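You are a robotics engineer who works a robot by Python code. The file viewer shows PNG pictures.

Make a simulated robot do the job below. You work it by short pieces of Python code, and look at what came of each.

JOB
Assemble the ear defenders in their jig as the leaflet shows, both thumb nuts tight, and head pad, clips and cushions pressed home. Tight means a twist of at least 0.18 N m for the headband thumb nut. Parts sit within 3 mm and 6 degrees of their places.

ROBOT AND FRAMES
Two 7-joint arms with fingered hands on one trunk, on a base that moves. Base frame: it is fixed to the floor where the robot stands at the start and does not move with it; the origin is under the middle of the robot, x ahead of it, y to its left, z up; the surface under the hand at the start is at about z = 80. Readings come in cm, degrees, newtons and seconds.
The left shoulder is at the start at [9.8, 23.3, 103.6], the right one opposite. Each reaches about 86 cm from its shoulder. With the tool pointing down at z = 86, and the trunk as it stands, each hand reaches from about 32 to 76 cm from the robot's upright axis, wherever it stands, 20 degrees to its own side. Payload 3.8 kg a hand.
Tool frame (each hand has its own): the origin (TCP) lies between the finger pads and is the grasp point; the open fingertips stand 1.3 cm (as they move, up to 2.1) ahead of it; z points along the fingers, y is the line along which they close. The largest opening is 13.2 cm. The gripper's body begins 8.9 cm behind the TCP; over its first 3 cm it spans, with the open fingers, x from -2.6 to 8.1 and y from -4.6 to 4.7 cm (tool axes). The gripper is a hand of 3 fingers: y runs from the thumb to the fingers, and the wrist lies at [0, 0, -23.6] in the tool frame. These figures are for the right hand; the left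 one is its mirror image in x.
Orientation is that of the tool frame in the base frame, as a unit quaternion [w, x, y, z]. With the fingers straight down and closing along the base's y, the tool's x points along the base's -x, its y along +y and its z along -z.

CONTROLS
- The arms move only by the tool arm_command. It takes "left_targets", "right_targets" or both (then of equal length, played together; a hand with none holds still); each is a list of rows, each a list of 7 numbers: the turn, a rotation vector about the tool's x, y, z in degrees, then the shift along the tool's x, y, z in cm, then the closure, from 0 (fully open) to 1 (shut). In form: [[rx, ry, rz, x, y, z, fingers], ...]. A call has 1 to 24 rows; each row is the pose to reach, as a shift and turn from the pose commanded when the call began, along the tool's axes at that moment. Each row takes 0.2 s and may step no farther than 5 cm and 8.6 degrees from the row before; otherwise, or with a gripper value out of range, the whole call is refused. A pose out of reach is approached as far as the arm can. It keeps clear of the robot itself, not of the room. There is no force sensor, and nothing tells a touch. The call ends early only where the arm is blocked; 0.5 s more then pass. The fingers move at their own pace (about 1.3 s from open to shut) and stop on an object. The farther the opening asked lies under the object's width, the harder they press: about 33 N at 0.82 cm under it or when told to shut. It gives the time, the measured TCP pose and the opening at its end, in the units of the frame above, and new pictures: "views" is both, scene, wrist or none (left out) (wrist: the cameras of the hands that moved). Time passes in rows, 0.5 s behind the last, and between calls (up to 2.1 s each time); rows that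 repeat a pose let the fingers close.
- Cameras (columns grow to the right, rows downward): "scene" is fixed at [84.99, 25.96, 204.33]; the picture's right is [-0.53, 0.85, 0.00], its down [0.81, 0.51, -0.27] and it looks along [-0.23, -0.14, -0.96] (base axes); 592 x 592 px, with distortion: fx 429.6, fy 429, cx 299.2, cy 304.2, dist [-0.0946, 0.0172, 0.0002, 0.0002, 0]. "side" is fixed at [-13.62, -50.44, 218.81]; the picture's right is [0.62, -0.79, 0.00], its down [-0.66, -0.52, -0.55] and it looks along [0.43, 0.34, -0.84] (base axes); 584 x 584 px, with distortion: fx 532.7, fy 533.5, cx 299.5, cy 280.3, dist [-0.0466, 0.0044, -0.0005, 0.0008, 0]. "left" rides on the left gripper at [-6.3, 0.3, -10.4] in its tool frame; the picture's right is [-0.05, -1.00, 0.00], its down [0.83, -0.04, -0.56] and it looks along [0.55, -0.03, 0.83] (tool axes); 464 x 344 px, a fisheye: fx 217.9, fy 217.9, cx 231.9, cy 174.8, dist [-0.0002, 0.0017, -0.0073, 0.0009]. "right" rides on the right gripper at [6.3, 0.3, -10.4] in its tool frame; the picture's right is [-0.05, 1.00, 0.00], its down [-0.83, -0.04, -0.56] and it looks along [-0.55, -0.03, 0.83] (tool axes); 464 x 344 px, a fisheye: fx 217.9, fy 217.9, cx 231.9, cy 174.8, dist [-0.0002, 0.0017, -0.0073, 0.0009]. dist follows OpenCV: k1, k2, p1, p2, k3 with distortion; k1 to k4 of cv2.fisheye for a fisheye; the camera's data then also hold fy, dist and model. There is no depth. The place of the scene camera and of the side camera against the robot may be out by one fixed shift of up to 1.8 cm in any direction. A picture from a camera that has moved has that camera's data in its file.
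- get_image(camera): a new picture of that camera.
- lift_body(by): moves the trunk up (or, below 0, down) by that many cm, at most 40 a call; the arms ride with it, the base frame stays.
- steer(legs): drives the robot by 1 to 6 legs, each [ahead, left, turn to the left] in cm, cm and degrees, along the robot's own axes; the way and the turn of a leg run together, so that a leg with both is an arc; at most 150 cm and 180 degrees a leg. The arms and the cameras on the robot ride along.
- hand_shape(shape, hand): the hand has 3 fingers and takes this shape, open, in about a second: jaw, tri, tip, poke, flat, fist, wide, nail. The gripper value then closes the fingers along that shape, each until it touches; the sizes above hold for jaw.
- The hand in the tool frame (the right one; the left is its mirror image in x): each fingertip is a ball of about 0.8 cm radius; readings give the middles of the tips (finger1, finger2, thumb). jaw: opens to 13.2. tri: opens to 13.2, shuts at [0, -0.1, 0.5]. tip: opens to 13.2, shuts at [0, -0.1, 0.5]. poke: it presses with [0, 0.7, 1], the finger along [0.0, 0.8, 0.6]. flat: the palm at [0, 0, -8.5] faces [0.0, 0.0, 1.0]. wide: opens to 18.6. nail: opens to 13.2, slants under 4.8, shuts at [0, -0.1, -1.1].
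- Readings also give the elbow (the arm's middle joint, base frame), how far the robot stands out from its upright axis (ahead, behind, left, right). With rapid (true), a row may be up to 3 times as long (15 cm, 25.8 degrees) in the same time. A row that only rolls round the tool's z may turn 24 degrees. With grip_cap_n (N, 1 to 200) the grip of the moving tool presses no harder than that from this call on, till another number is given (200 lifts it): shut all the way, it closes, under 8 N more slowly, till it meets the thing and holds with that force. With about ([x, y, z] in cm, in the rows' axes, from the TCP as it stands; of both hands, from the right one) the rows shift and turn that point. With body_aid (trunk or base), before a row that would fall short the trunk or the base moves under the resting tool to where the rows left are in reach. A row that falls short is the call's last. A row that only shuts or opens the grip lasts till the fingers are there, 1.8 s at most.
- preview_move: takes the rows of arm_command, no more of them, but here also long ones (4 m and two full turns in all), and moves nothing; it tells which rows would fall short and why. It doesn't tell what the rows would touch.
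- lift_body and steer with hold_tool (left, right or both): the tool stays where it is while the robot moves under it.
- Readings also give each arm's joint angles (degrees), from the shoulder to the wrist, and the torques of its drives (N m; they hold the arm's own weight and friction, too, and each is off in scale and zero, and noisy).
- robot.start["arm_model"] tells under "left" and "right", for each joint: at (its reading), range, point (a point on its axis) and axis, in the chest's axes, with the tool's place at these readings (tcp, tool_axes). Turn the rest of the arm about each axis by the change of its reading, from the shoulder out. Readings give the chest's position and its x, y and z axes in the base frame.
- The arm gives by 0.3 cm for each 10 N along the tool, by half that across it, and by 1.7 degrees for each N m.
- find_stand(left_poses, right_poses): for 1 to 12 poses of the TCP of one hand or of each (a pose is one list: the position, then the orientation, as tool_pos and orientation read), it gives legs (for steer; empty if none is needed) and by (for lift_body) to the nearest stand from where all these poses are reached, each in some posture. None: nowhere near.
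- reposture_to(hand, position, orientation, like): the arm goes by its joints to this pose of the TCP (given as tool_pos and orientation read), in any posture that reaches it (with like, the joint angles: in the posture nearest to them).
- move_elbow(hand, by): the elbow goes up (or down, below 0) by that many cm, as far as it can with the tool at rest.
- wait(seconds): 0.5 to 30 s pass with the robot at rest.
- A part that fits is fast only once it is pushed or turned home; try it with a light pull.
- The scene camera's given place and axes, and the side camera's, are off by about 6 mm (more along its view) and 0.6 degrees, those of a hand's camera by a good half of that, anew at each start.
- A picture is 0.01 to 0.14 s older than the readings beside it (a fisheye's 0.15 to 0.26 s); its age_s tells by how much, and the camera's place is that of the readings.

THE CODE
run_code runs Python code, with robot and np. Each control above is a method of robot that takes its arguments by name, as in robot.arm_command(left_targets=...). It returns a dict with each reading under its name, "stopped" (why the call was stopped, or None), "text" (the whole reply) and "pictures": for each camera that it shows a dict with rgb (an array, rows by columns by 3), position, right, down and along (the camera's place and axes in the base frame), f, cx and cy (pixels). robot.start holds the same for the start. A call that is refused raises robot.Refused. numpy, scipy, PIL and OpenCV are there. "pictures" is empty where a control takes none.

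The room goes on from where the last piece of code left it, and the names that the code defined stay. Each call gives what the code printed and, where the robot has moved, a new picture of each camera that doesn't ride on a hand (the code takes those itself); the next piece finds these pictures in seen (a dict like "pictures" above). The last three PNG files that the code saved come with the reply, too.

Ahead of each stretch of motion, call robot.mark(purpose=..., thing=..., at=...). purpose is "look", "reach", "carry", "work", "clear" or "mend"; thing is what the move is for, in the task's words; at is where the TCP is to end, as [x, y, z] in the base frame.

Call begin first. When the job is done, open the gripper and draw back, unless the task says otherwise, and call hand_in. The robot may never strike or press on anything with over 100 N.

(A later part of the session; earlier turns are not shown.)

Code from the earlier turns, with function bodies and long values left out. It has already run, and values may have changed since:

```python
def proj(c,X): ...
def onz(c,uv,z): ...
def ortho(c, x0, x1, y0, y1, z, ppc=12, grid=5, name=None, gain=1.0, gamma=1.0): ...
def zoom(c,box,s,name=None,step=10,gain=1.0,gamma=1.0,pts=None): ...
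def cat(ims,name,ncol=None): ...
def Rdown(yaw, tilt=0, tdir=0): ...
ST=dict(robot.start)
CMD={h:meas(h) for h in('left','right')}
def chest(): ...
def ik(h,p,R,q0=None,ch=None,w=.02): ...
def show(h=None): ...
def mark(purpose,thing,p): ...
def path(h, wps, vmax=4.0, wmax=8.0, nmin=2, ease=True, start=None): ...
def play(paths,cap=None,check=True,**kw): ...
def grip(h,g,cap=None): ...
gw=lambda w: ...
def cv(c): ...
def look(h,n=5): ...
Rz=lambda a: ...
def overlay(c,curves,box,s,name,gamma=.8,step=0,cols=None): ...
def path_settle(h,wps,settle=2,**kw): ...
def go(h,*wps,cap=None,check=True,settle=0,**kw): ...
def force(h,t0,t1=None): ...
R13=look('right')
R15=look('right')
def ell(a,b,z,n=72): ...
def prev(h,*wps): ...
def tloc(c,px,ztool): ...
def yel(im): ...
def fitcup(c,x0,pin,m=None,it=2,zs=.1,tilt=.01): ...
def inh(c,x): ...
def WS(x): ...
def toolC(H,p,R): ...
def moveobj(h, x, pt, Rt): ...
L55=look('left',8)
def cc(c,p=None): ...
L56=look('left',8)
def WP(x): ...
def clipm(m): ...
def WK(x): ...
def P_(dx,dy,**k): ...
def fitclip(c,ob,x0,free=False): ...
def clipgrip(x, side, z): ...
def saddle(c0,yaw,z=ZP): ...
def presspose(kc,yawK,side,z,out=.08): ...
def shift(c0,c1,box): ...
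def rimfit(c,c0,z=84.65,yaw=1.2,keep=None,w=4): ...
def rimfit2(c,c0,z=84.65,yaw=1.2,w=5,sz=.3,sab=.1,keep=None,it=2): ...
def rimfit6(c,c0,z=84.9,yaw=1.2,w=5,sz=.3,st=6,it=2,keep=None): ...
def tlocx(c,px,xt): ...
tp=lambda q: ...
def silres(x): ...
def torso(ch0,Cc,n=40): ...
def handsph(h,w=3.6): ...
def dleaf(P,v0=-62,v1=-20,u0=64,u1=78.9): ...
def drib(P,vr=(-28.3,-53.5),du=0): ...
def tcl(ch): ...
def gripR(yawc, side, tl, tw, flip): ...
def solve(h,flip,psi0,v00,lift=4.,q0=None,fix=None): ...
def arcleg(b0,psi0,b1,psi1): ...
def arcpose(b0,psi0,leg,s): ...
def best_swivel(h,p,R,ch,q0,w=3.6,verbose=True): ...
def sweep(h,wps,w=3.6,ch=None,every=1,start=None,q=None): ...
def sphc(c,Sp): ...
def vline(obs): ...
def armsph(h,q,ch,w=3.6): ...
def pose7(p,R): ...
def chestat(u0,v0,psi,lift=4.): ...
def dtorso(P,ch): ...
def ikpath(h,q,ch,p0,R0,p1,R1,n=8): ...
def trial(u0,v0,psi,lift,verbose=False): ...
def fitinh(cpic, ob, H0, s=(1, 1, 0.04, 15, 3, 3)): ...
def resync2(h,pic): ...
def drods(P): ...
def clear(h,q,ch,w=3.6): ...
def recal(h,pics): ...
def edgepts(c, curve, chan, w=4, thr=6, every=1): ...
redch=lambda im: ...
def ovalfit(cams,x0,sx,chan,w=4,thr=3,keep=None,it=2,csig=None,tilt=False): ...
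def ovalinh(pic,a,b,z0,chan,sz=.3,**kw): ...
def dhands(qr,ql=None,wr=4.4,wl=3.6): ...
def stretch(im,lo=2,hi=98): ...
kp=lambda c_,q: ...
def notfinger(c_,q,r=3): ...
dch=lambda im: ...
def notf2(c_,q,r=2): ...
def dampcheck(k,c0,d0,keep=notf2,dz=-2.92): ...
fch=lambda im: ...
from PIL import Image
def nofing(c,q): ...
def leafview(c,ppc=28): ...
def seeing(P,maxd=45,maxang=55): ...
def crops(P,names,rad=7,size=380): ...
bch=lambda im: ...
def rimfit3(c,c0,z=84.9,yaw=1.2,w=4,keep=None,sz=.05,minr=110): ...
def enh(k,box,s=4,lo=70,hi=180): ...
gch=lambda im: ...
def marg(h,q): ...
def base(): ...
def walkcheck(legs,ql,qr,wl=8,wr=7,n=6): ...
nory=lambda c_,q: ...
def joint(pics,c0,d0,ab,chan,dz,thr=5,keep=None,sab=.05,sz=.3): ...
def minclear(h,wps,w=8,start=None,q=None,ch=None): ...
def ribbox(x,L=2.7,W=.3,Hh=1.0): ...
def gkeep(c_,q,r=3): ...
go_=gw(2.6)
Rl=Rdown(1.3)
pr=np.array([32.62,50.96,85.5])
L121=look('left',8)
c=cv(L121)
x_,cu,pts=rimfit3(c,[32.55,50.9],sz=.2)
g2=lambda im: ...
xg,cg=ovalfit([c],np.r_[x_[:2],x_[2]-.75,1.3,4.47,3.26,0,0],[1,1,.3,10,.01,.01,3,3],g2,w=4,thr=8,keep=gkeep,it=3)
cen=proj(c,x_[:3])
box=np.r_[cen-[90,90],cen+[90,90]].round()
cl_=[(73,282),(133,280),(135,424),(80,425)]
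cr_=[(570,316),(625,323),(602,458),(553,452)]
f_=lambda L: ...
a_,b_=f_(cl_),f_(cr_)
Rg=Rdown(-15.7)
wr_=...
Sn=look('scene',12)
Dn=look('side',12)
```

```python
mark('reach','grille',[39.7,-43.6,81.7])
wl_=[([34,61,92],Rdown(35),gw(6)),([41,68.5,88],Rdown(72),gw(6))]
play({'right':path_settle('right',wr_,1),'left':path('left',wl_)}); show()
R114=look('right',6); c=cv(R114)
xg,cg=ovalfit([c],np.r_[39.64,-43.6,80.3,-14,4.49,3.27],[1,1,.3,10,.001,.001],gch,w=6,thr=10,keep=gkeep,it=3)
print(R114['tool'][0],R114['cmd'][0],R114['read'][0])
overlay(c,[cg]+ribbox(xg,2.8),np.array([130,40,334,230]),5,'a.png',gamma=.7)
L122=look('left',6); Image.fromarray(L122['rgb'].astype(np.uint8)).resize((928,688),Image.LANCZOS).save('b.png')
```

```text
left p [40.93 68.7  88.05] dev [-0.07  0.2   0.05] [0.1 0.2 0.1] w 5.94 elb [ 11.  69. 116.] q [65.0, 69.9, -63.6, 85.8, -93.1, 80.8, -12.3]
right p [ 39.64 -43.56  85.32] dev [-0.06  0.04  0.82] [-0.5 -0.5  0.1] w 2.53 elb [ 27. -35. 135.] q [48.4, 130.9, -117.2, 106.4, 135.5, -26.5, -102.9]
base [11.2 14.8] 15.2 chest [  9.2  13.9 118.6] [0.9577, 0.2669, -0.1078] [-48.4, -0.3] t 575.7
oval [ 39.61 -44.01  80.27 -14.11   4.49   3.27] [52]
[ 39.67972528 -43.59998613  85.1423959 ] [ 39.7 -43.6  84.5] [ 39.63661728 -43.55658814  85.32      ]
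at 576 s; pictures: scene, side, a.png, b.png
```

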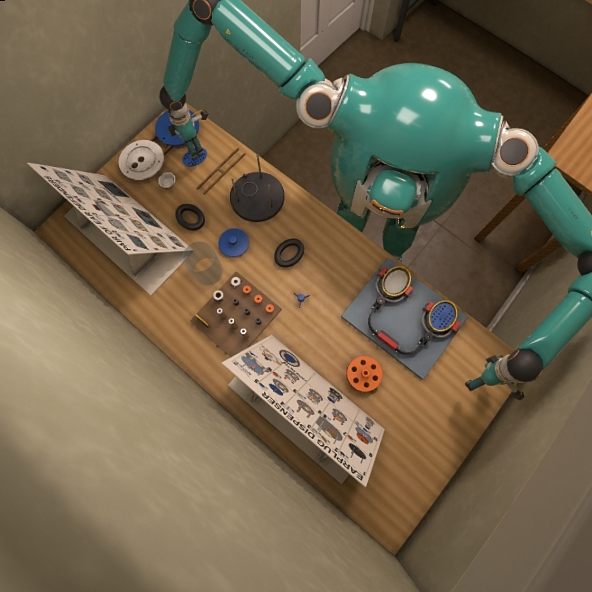

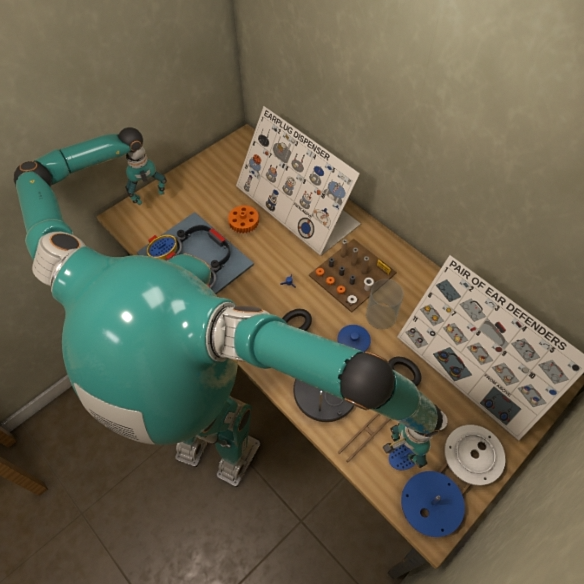

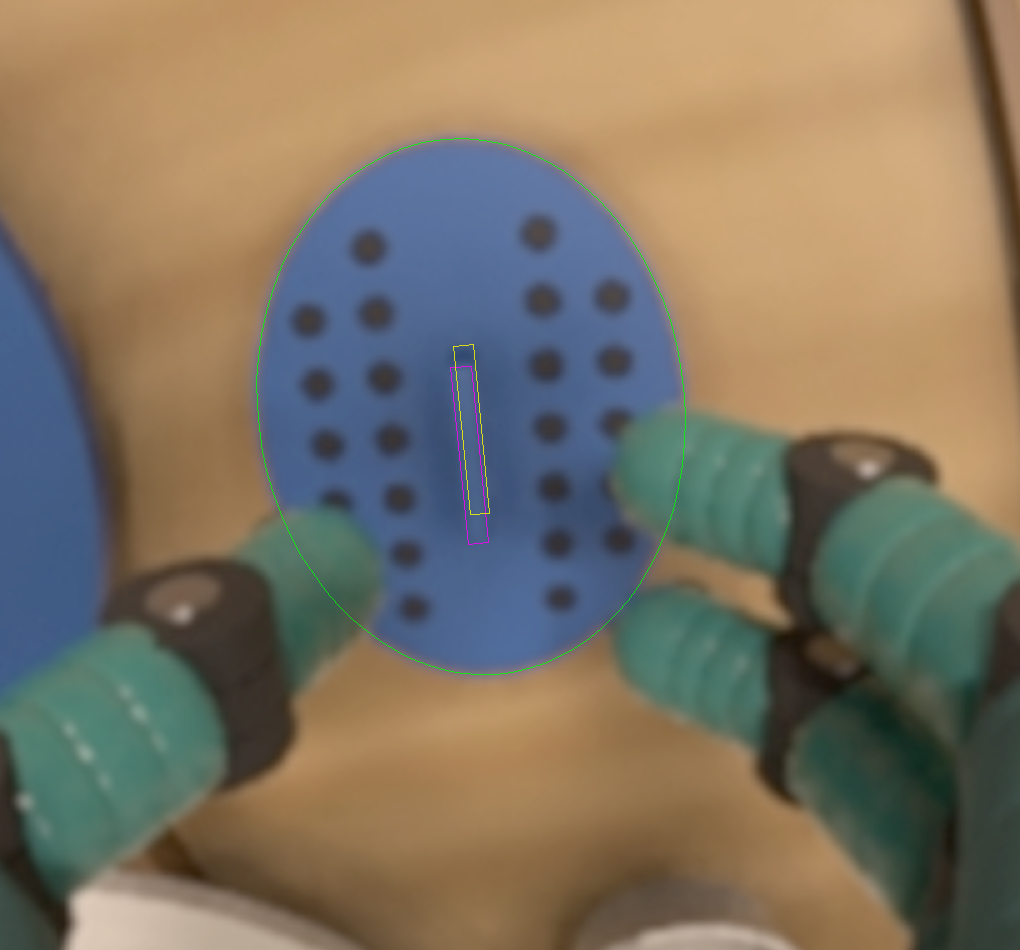

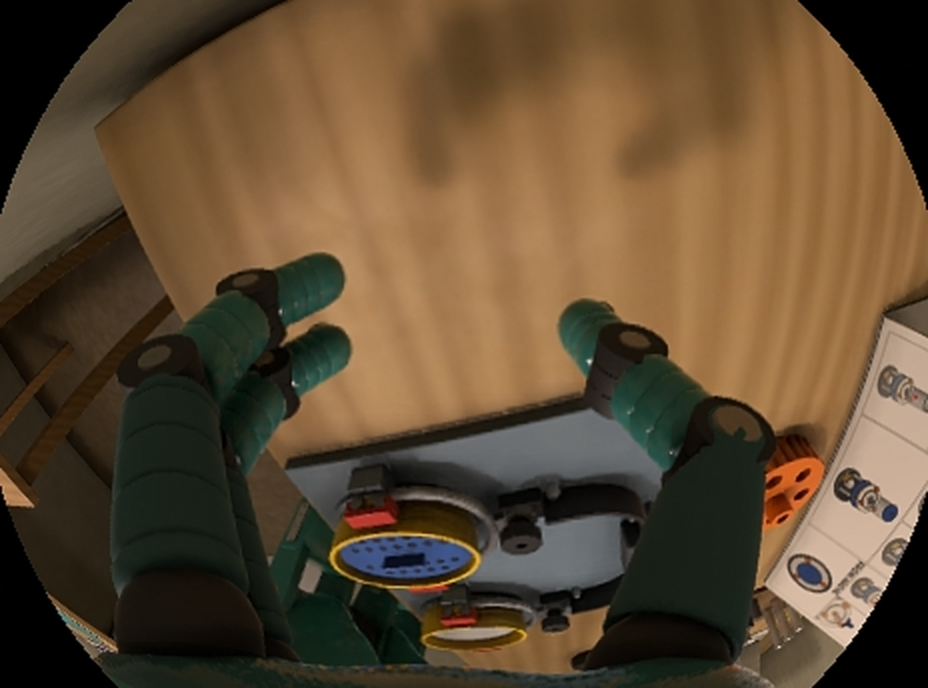

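```python
recal('right',[R114])
d_=R114['tool'][0]-CMD['right'][0]
Rg=Rdown(-14.1); t0=np.array(ST['right_joint torques'])
pg=np.array([39.61,-43.96,81.72])-d_
go('right',(pg+[0,0,1.2],Rg,go_,1.5),(pg,Rg,go_,.7),settle=1)
R115=look('right',6); c=cv(R115); print(force('right',t0).round(1),ST['right_fingertips'])
H,dy=ovalinh(R115,4.49,3.27,1.4,gch,w=6,thr=10,keep=gkeep)
print(R115['tool'][0],R115['cmd'][0],R115['read'][0])
zoom(R115,np.array([130,40,334,230]),5,'a.png',step=0,gamma=.7)
```

```text
recal [-0.04  0.02  0.73  0.3  -0.64 -0.06]
right p [ 39.49 -43.88  81.82] dev [-0.1   0.06  0.01] [-0.  -0.1  0.1] w 2.57 elb [ 29. -35. 132.] q [51.3, 125.1, -123.4, 103.2, 138.0, -22.4, -106.3]
[-0.3  0.4  3.3] [[1.15, 2.12, 0.45], [-1.19, 2.08, 0.49], [0.04, -2.24, 0.49]]
oval [ 39.58 -43.94  80.33 -14.39   4.49   3.27] [51]
in hand [-0.07  0.    1.49] -0.25
[ 39.49822902 -43.92355697  81.81934554] [ 39.588446   -43.93830101  81.80880205] [ 39.49100923 -43.8804682   81.82      ]
at 577 s; pictures: scene, side, a.png
```

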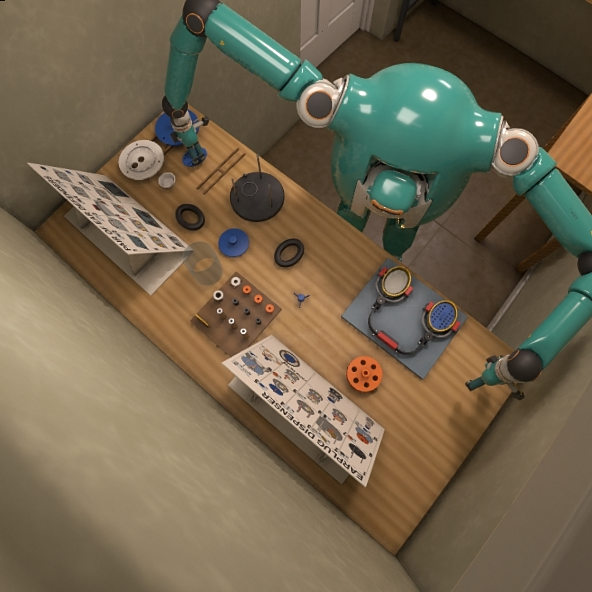

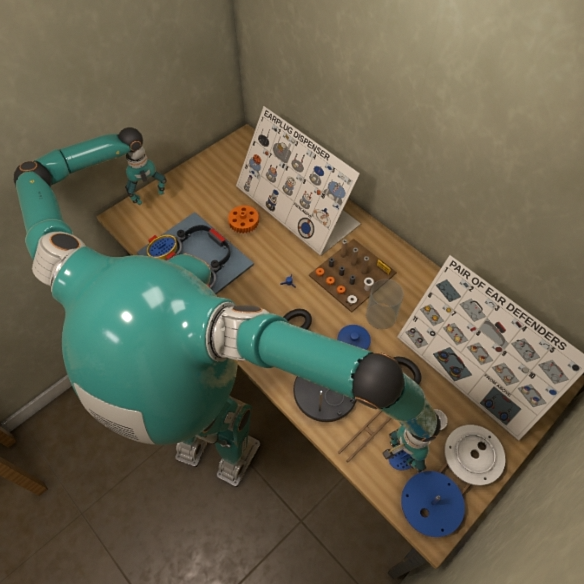

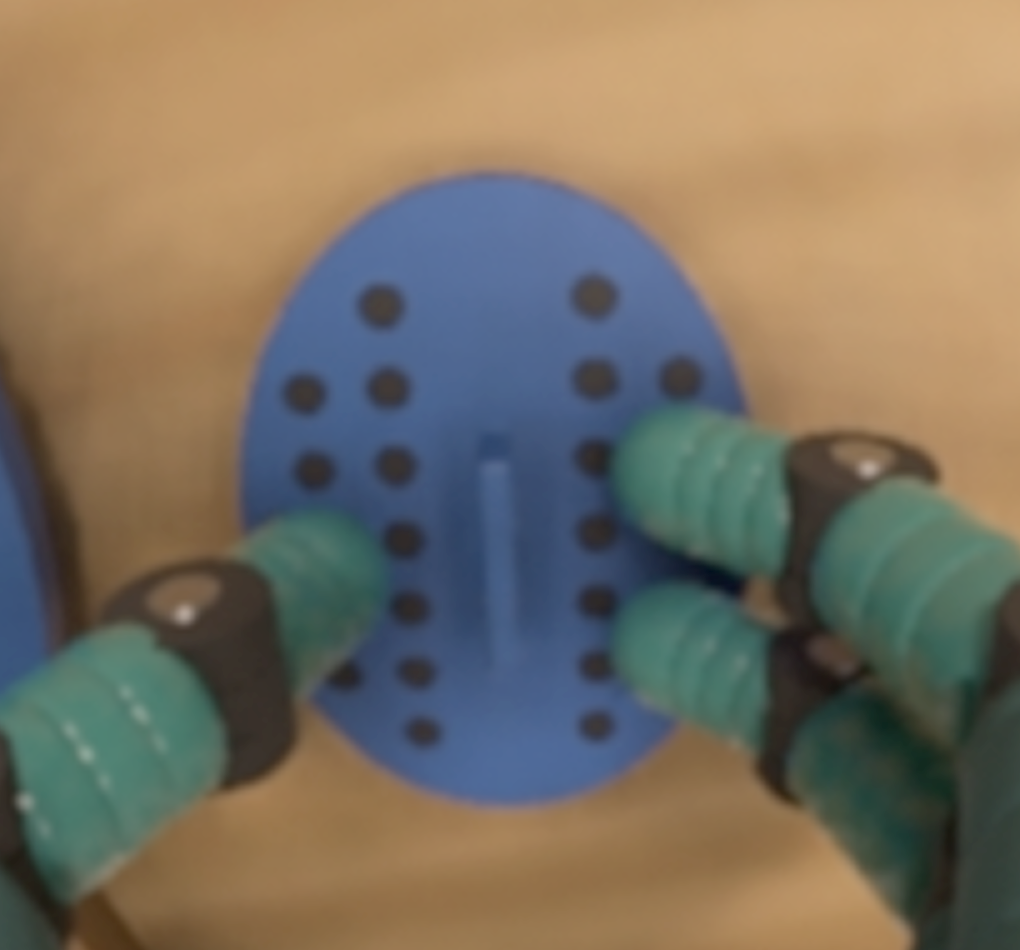

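```python
grip('right',1.0,10)
R116=look('right',4); print(force('right',t0).round(1))
zoom(R116,np.array([130,40,334,230]),4,'a.png',step=0,gamma=.7)
```

```text
right p [ 39.57 -43.98  81.84] dev [-0.02 -0.04  0.03] [ 0.1 -0.1  0.1] w 1.16 elb [ 29. -35. 132.] q [51.3, 125.1, -123.5, 103.2, 138.0, -22.4, -106.4]
  tips [[1.26, 1.36, 0.45], [-1.23, 1.42, 0.42], [-0.04, -1.43, 0.48]]
[ 0.1 -0.3  5.5]
at 578 s; pictures: scene, side, a.png
```

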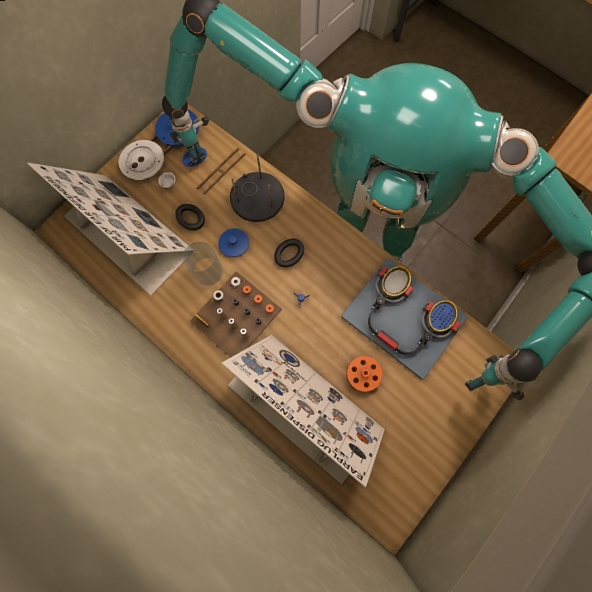

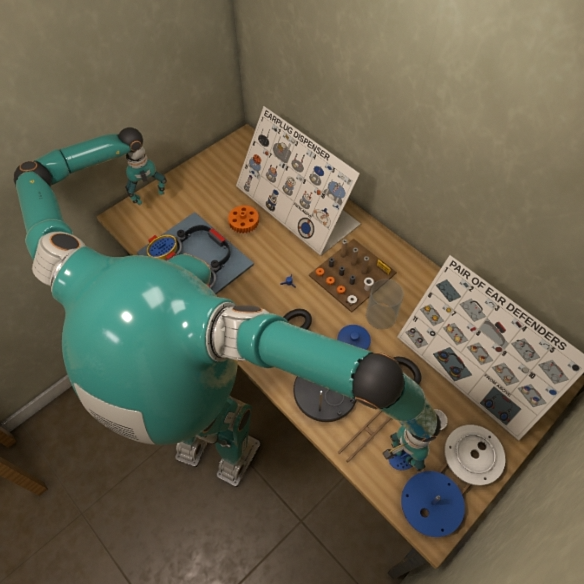

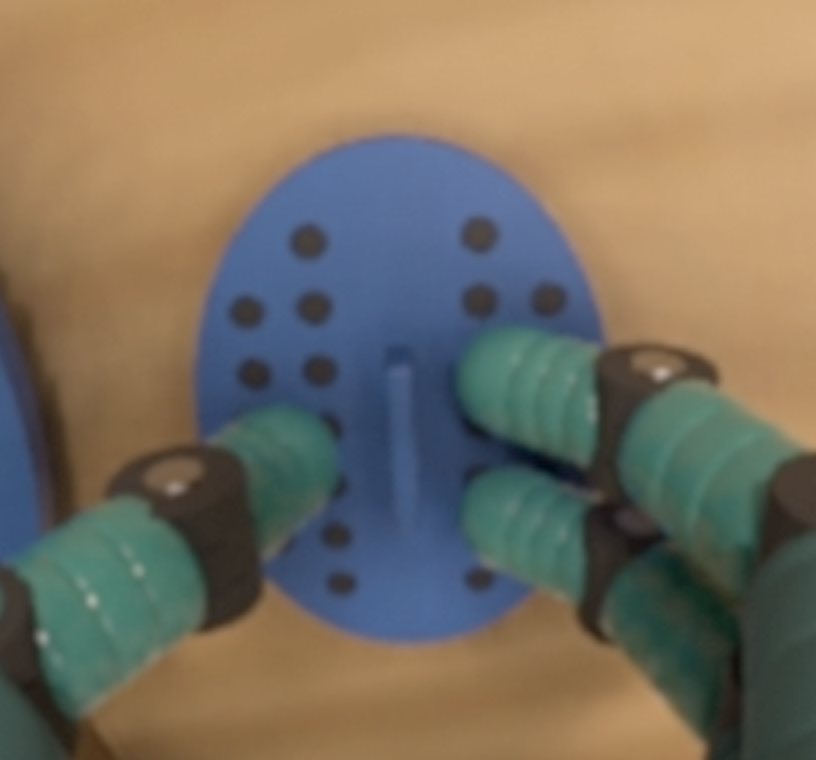

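```python
mark('carry','grille',[32.85,34.2,85.6])
play({'right':[(pg+[0,0,z_],Rg,1.) for z_ in (.12,.22,.4,.9,1.6,2.1,2.2)]}); show('right')
R117=look('right',6); print(ST['right_fingertips'])
p,R=R117['tool']; c=cv(R117)
xg,cg=ovalfit([c],np.r_[p+R@[0,0,1.45],-14,4.49,3.27,0,0],[1,1,.5,10,.001,.001,10,10],gch,w=6,thr=10,keep=gkeep,it=3); HG=R.T@(xg[:3]-p); dyg=xg[3]-(np.degrees(np.arctan2(R[1,1],R[0,1]))-90); print(HG,dyg)
overlay(c,[cg],np.array([130,40,334,230]),4,'a.png',gamma=.7)
```

```text
right p [ 39.48 -43.79  84.09] dev [-0.11  0.15  0.08] [0. 0. 0.] w 0.1 elb [ 28. -35. 133.] q [49.6, 128.8, -119.5, 105.0, 135.4, -25.5, -104.4]
[[1.24, 0.75, 0.45], [-1.22, 0.74, 0.53], [-0.02, -0.82, 0.38]]
oval [ 39.73 -43.83  82.5  -14.49   4.49   3.27  -0.46  -1.12] [49]
[-0.0170918  -0.02091962  1.49156353] -0.4267851664229543
at 580 s; pictures: scene, side, a.png
```

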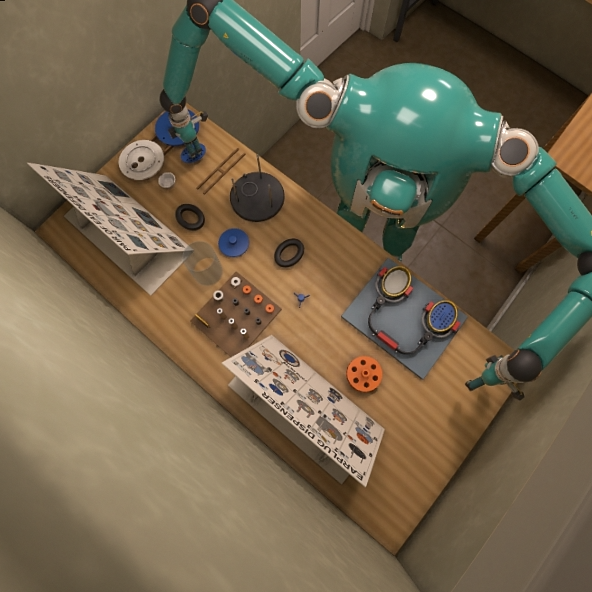

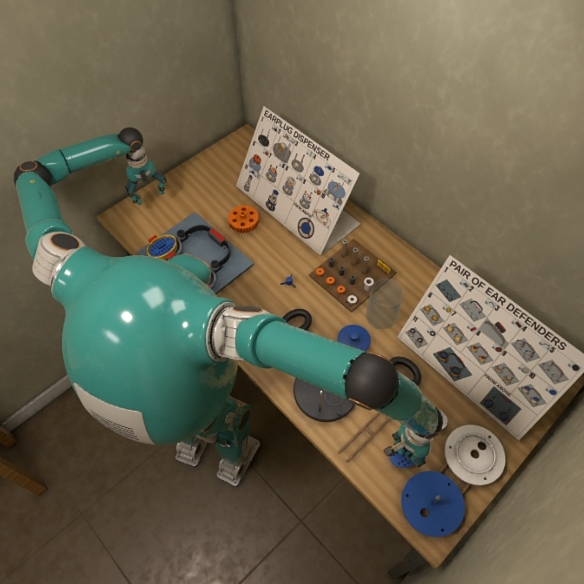

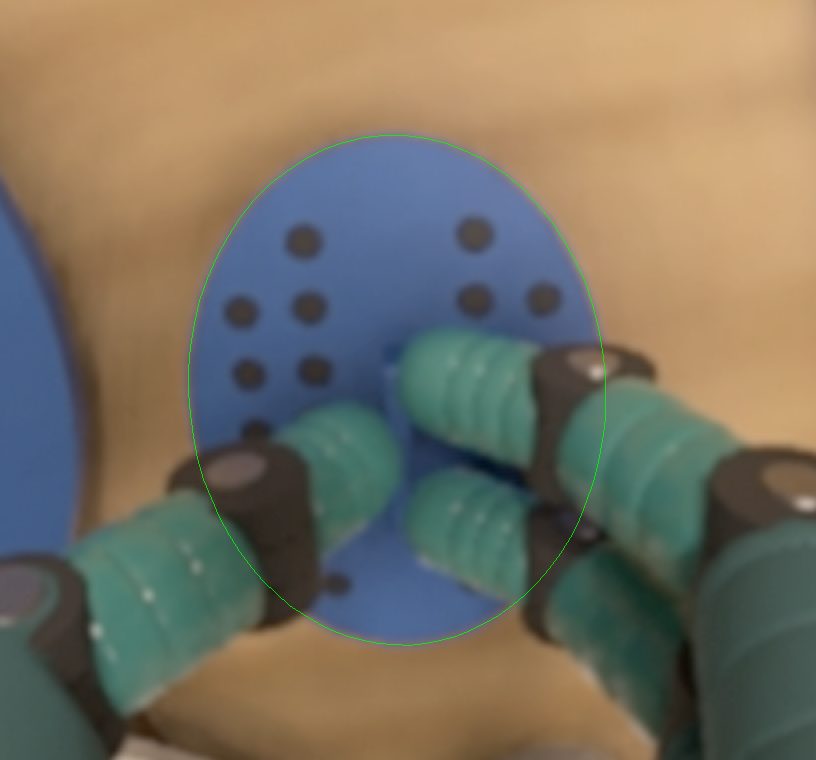

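```python
Rr=Rdown(1.5)
wps=[([41,-43,87.5],Rg,1.,2),([51,-31,91],Rdown(-8),1.,3.5),([54,-8,92],Rdown(0),1.,3.5),([48,18,91.5],Rr,1.,3.5),([36,32,89],Rr,1.,3),([32.83,34.2,87.5],Rr,1.,1.5)]
minclear('right',wps,w=3); print(prev('right',*wps))
go('right',*wps,settle=1)
R118=look('right',8); c=cv(R118); p,R=R118['tool']
x_,cu,pts=rimfit3(c,[32.83,34.2],sz=.1); print(x_.round(2),len(pts),(p+R@HG-x_[:3]).round(2))
yw=np.degrees(np.arctan2(R[1,1],R[0,1]))-90+dyg; print(yw)
cg=ell(4.49,3.27,0)@Rz(yw).T+p+R@HG
print(R118['tool'][0],R118['cmd'][0],R118['read'][0])
overlay(c,[cu,cg],np.array([130,40,334,230]),5,'a.png',gamma=.7)
```

```text
{'leaf1': (5.2, [52.0, -28.0, 91.0]), 'rods': (5.8, [54.0, -14.0, 92.0]), 'torso': (6.8, [33.0, 34.0, 88.0])} ikerr 0.0 q [ 80.  13. -75. 105.  73. -93.  38.]
every row is in reach
right p [32.81 34.41 87.09] dev [-0.02  0.21 -0.41] [-0.1  0.   0. ] w 0.08 elb [ 49.   9. 108.] q [76.5, 11.9, -71.8, 104.7, 70.1, -96.9, 36.4]
[32.96 34.13 84.95  1.06] 27 [0.04 0.12 0.63]
1.061398999258179
[32.98065477 34.27115908 87.0729718 ] [32.83 34.2  87.5 ] [32.80805321 34.41206975 87.09      ]
at 588 s; pictures: scene, side, a.png
```

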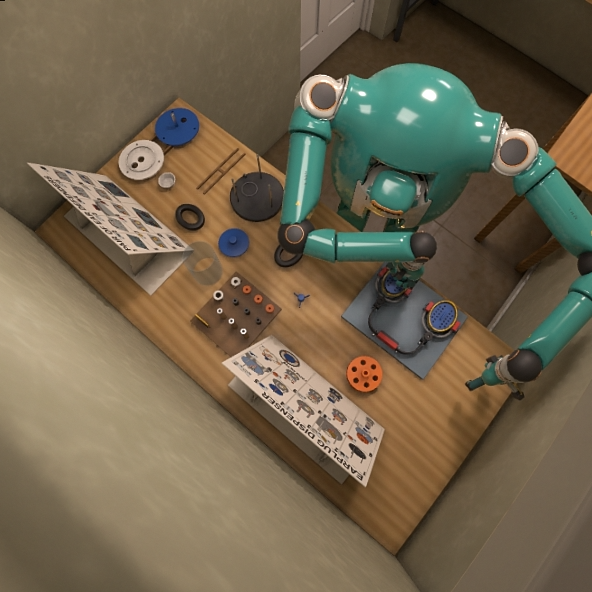

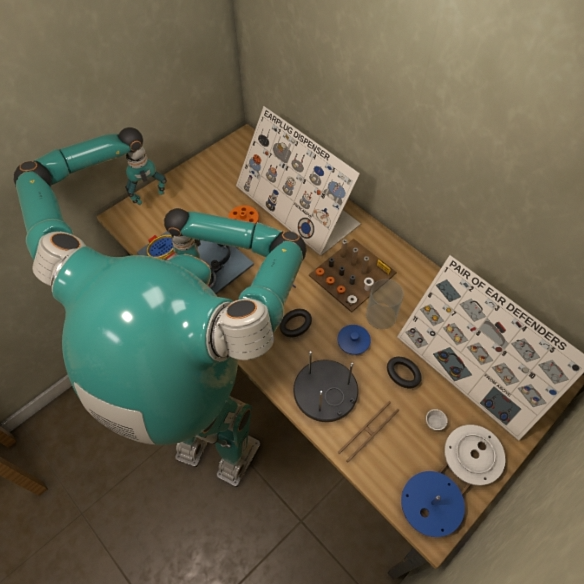

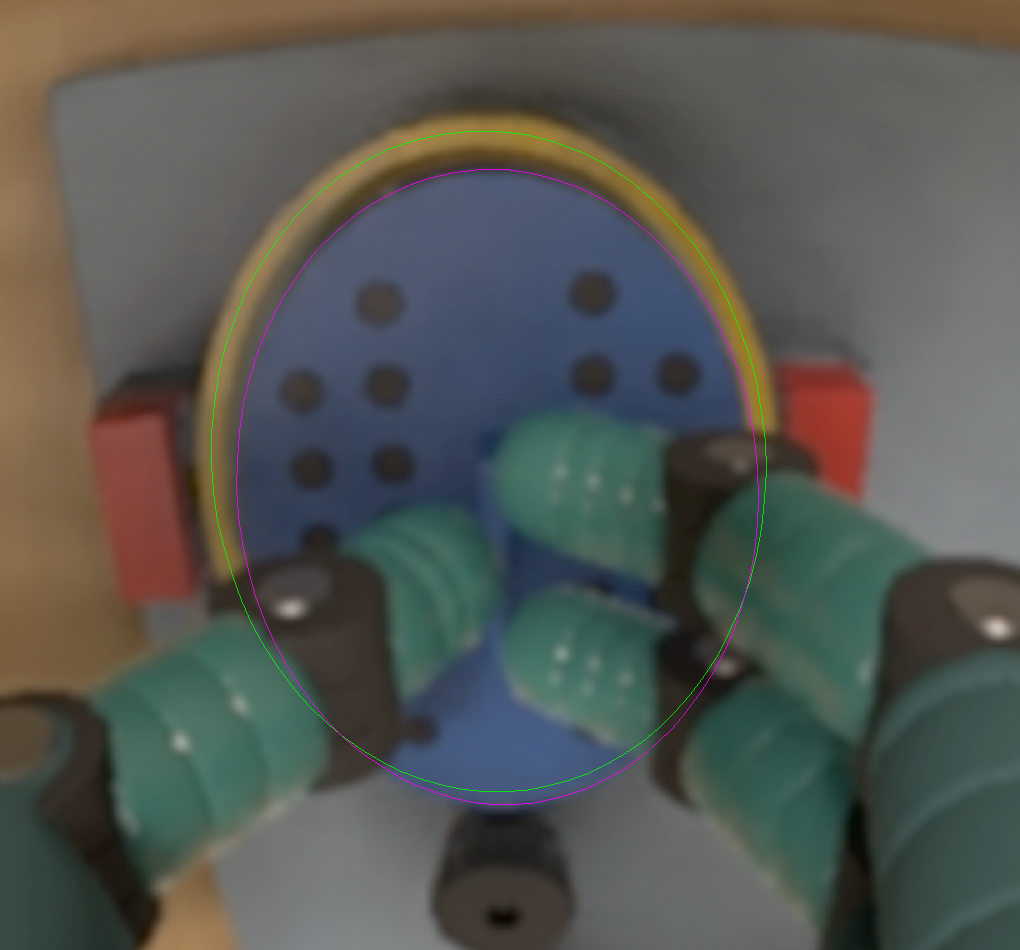

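```python
t0=np.array(ST['right_joint torques'])
pr=CMD['right'][0]+[-.04,-.12,-1.5]
go('right',(pr+[0,0,1.2],Rr,1.,.4),(pr,Rr,1.,.5),settle=1)
R119=look('right',8); c=cv(R119); p,R=R119['tool']; print(force('right',t0).round(1))
x_,cu,pts=rimfit3(c,[32.85,34.2],sz=.1); print(x_.round(2),len(pts),(p+R@HG-x_[:3]).round(2))
cg=ell(4.49,3.27,0)@Rz(np.degrees(np.arctan2(R[1,1],R[0,1]))-90+dyg).T+p+R@HG
cat([overlay(c,[cu,cg],np.array([150,40,314,230]),4,None,gamma=.7),zoom(c,np.array([150,40,314,230]),4,None,step=0,gamma=.7)],'a.png')
```

```text
right p [32.69 34.17 85.56] dev [-0.1   0.09 -0.44] [-0.1  0.   0. ] w 0.04 elb [ 49.   9. 107.] q [75.2, 12.0, -73.2, 104.3, 68.5, -95.7, 36.1]
[ 0.4 -0.2  4.3]
[32.85 34.14 84.92  0.89] 39 [-0.02 -0.08 -0.76]
at 590 s; pictures: scene, side, a.png
```

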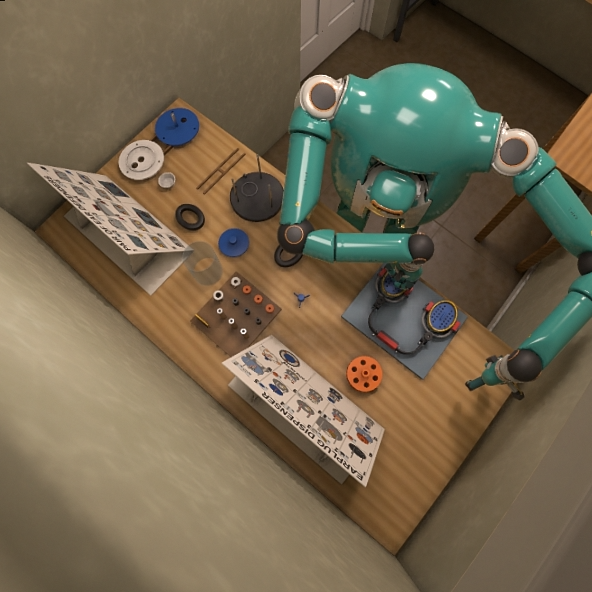

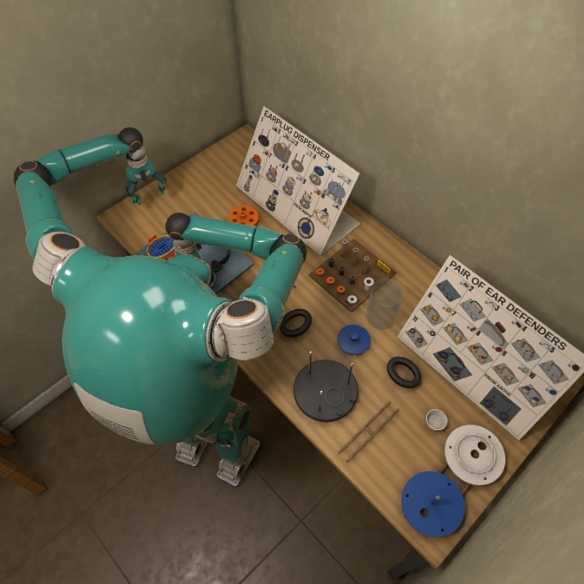

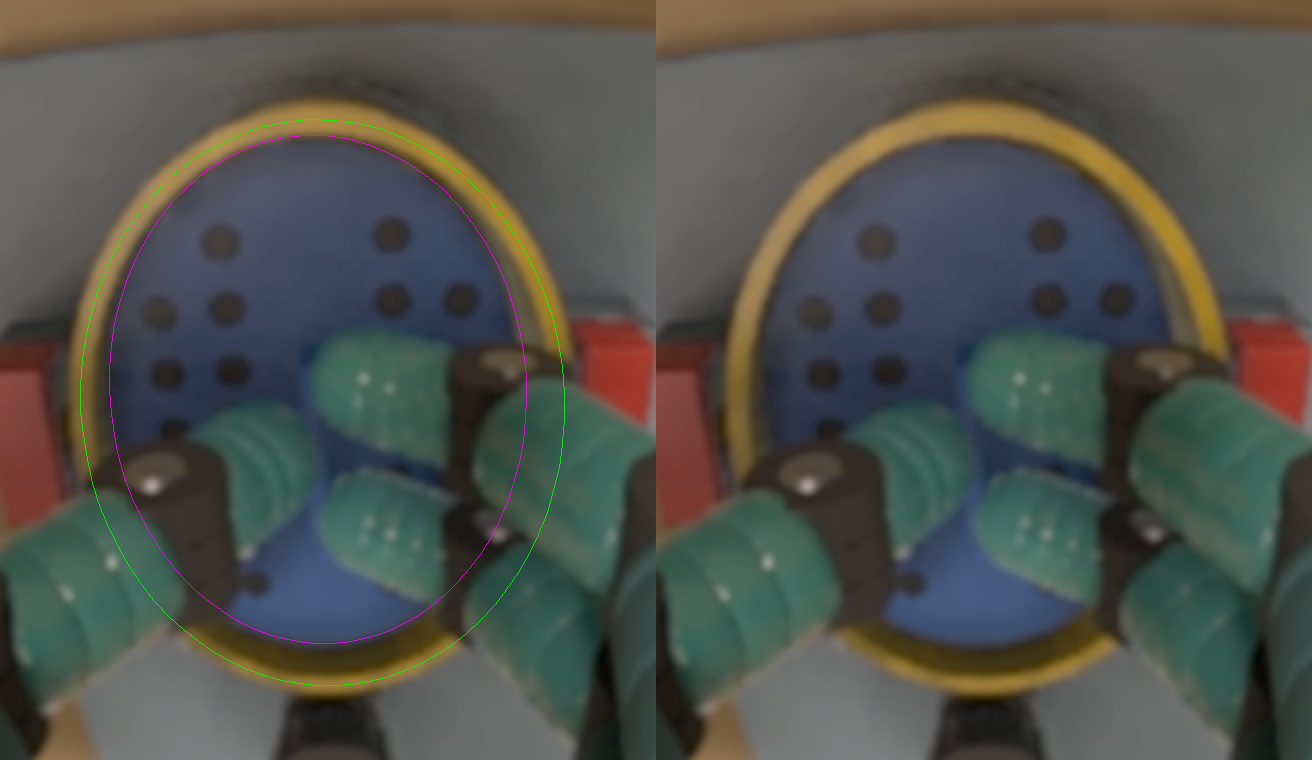

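```python
mark('clear','grille',[37,31,90])
go('right',(pr+[0,0,.12],Rr,1.,.4))
grip('right',gw(2.4))
go('right',(pr+[.2,-.1,2.5],Rr,gw(3),1.5),([37,32.5,90.5],Rr,gw(8),3),settle=1)
R120=look('right',8); c=cv(R120)
x_,cu,pts=rimfit3(c,[32.85,34.2],sz=.2); print(x_.round(2),len(pts))
xg,cg=ovalfit([c],np.r_[x_[:2],x_[2]-.75,1.3,4.47,3.26,0,0],[1,1,.3,10,.01,.01,3,3],g2,w=4,thr=8,keep=gkeep,it=3); print((xg[:4]-x_).round(2))
cen=proj(c,x_[:3]); box=np.r_[cen-[90,90],cen+[90,90]].round()
cat([overlay(c,[cu,cg],box,4,None,gamma=.7),zoom(c,box,4,None,step=0,gamma=.7)],'a.png')
l=seeing([45,3.5,81],32,60); l2=seeing([56.5,-29,81],32,60); print(l,l2)
```

```text
right p [32.68 34.16 85.58] dev [-0.11  0.08 -0.54] [-0.1  0.   0. ] w 0.04 elb [ 49.   9. 107.] q [75.2, 12.0, -73.2, 104.4, 68.6, -95.8, 36.1]
right p [32.68 34.16 85.56] dev [-0.11  0.08 -0.56] [-0.1  0.   0. ] w 2.58 elb [ 49.   9. 107.] q [75.2, 12.0, -73.2, 104.4, 68.5, -95.7, 36.1]
  tips [[1.15, 1.93, 0.55], [-1.21, 1.98, 0.5], [-0.04, -2.19, 0.43]]
right p [36.98 32.62 90.04] dev [-0.02  0.12 -0.46] [-0.1  0.1  0. ] w 7.79 elb [ 51.   6. 110.] q [77.6, 18.7, -67.5, 107.2, 74.0, -98.8, 32.1]
[32.9  34.2  84.8   0.89] 73
oval [32.85 34.09 84.12  0.73  4.47  3.26  0.13  0.26] [73]
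[-0.05 -0.11 -0.68 -0.16]
[('R13', 12.0, 46.0, 68.0), ('R14', 12.0, 46.0, 68.0), ('R15', 24.0, 17.0, 71.0), ('R48', 30.0, 28.0, 38.0), ('R49', 30.0, 28.0, 38.0), ('R50', 27.0, 35.0, 29.0), ('L55', 22.0, 39.0, 54.0), ('L56', 18.0, 44.0, 46.0)] [('R71', 25.0, 21.0, 37.0), ('R72', 23.0, 28.0, 30.0), ('R73', 25.0, 20.0, 39.0), ('R114', 30.0, 42.0, 30.0), ('R115', 29.0, 47.0, 24.0), ('R116', 29.0, 47.0, 24.0), ('R117', 29.0, 43.0, 28.0)]
at 593 s; pictures: scene, side, a.png
```

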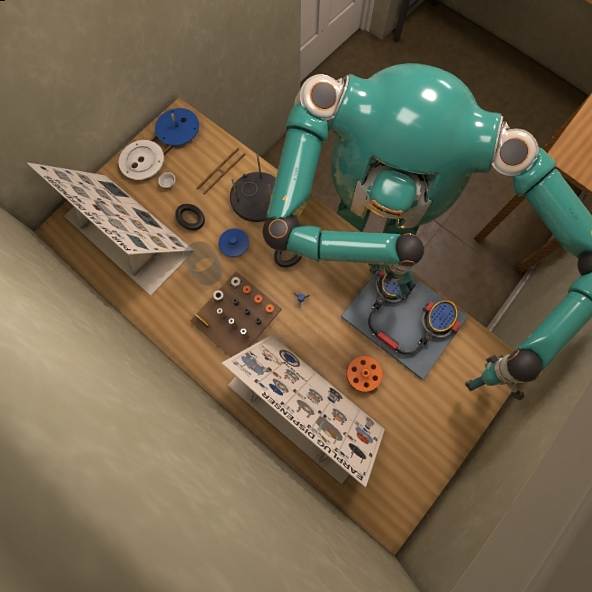

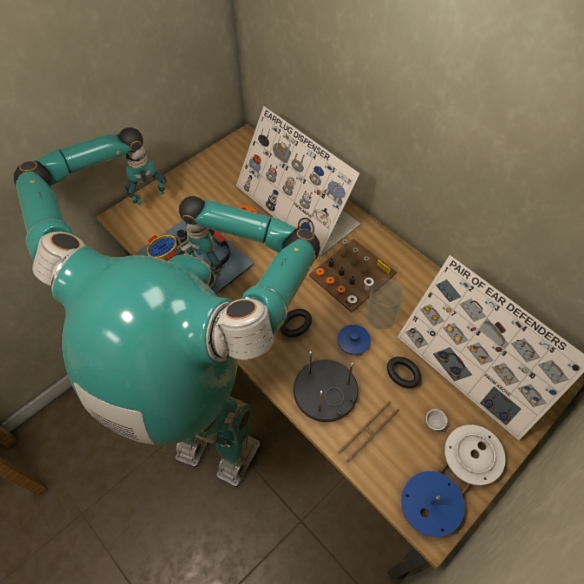

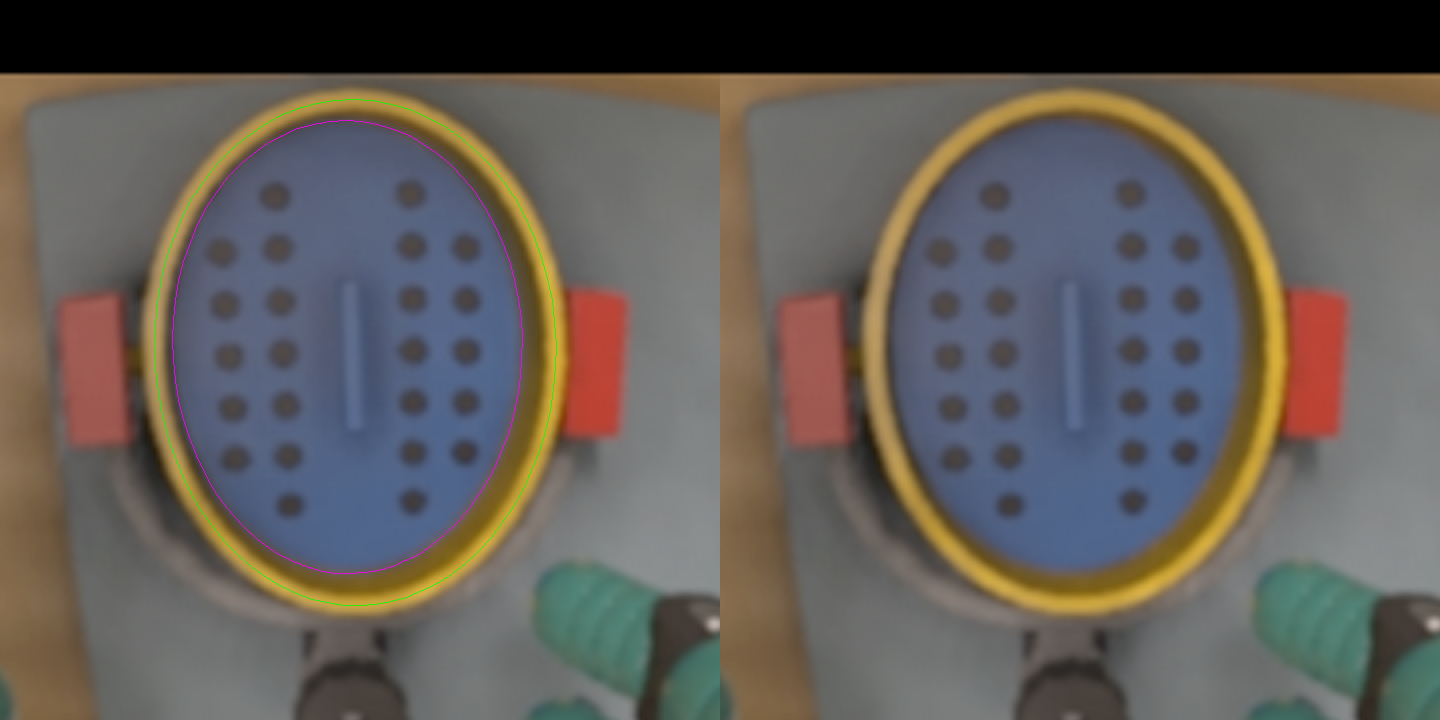

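```python
cl_=[(60,299),(120,293),(129,441),(72,446)]; cr_=[(569,291),(627,296),(617,436),(565,432)]
f_=lambda L:np.mean([onz(c,box[:2]+np.array(q)/4,x_[2]-.4) for q in L],0)
a_,b_=f_(cl_),f_(cr_); print(a_.round(2),b_.round(2),((a_+b_)/2).round(2),x_.round(2))
cat(crops([45,3.5,81],['R13','R15','R48','R50','L55','L56'],rad=7,size=500),'a.png',3)
cat(crops([56.5,-29,81],['R71','R72','R73','R114','R115','R99'],rad=7,size=500),'b.png',3)
```

```text
[32.94 29.39 84.4 ] [32.78 38.74 84.4 ] [32.86 34.06 84.4 ] [32.9  34.2  84.8   0.89]
at 593 s; pictures: a.png, b.png
```

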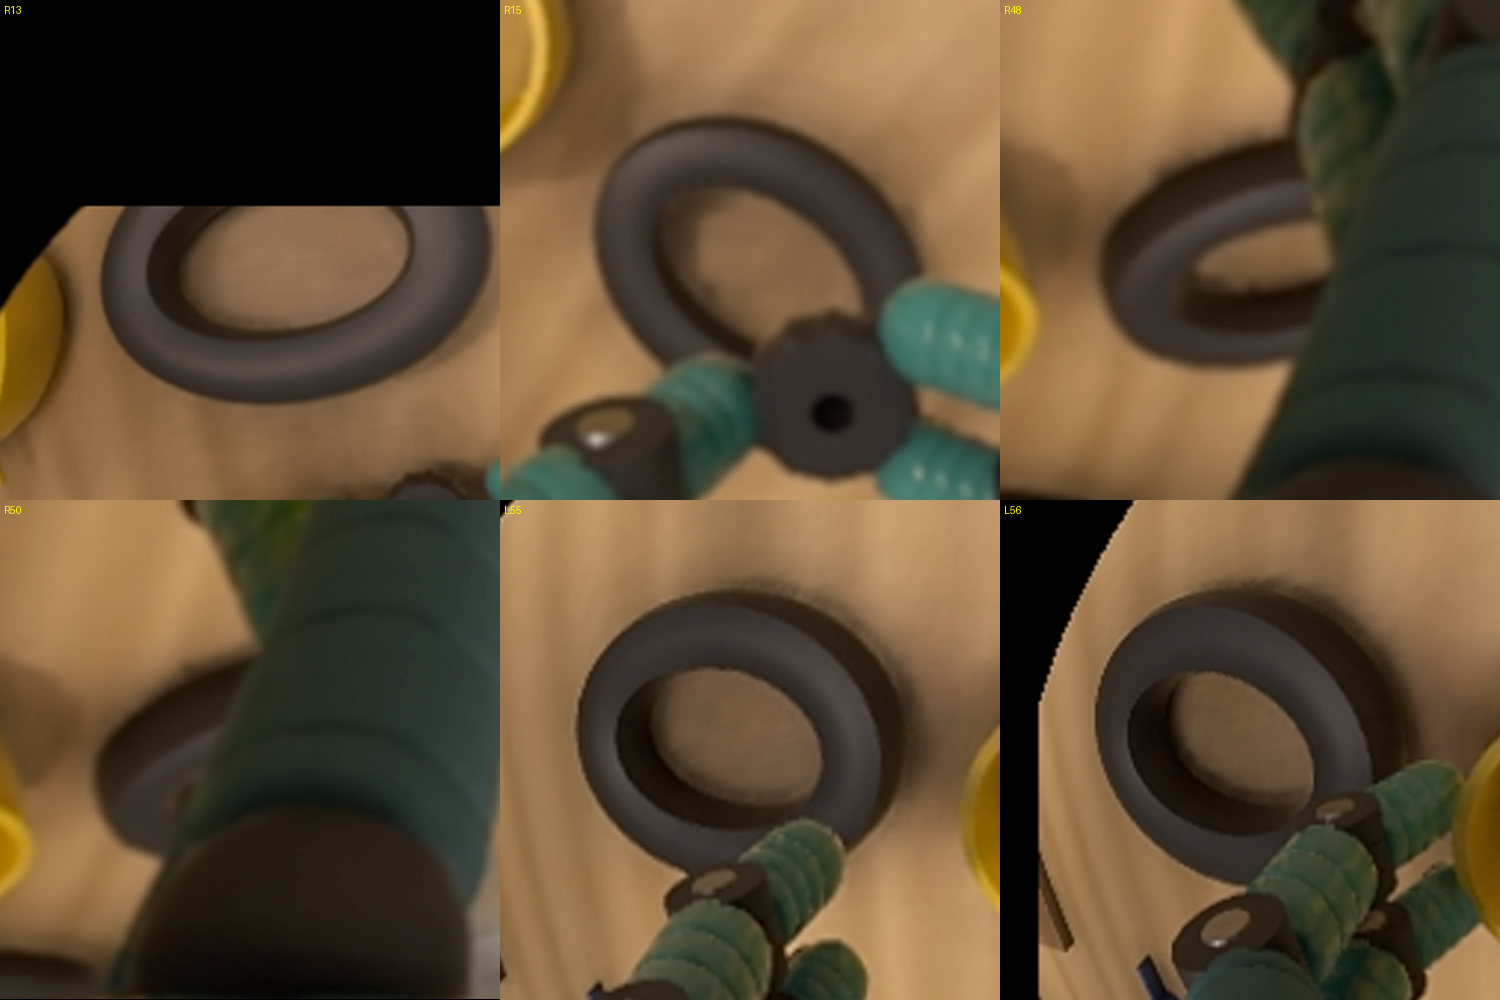

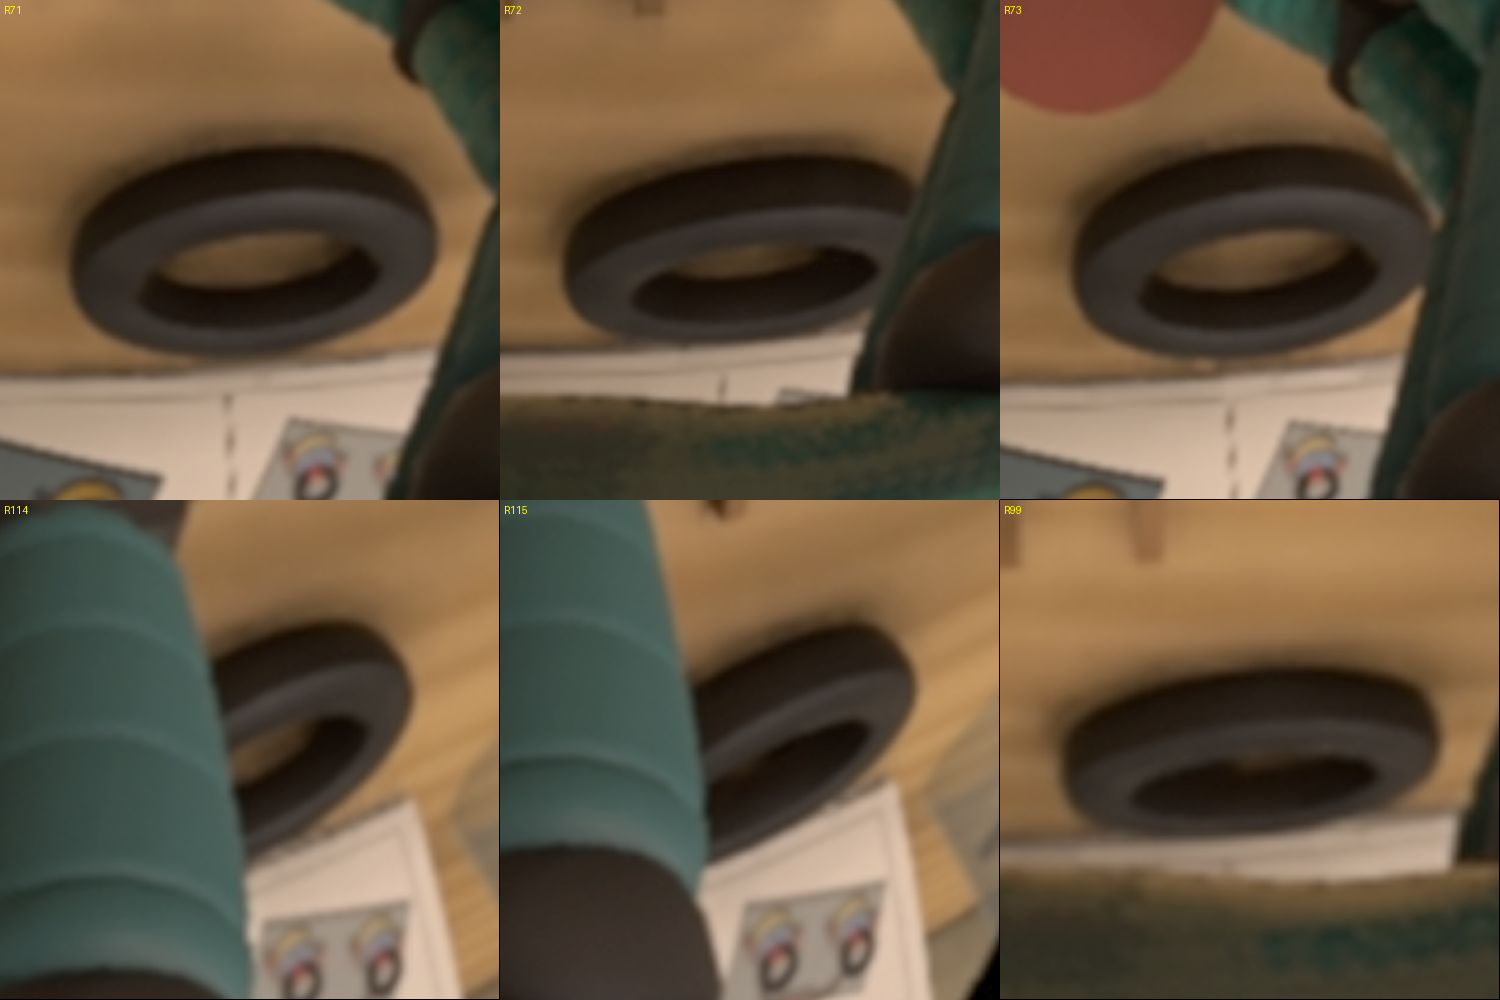

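```python
def crop1(n,P,rad,size,gamma=.45,curves=None):
    c=cv(globals()[n]); cen=proj(c,np.array(P,float)); r=c['f']*rad/np.linalg.norm(np.array(P)-c['position'])
    return overlay(c,curves or [],np.r_[cen-r,cen+r],size/(2*r),None,gamma=gamma)
dk=lambda im:-im[...,0]
xc,cuc=ovalfit([cv(R15),cv(L55),cv(L56),cv(R13)],np.r_[45.3,3.5,81.6,0,5.2,3.9],[1,1,1,20,.5,.5],dk,w=8,thr=10,keep=gkeep,it=1) if False else (None,None)
cat([crop1('L55',[45.3,3.5,81],6.5,750),crop1('L56',[45.3,3.5,81],6.5,750),crop1('R99',[56.5,-29,81],6.5,750),crop1('R72',[56.5,-29,81],6.5,750)],'a.png',2)
```

```text
at 593 s; pictures: a.png
```

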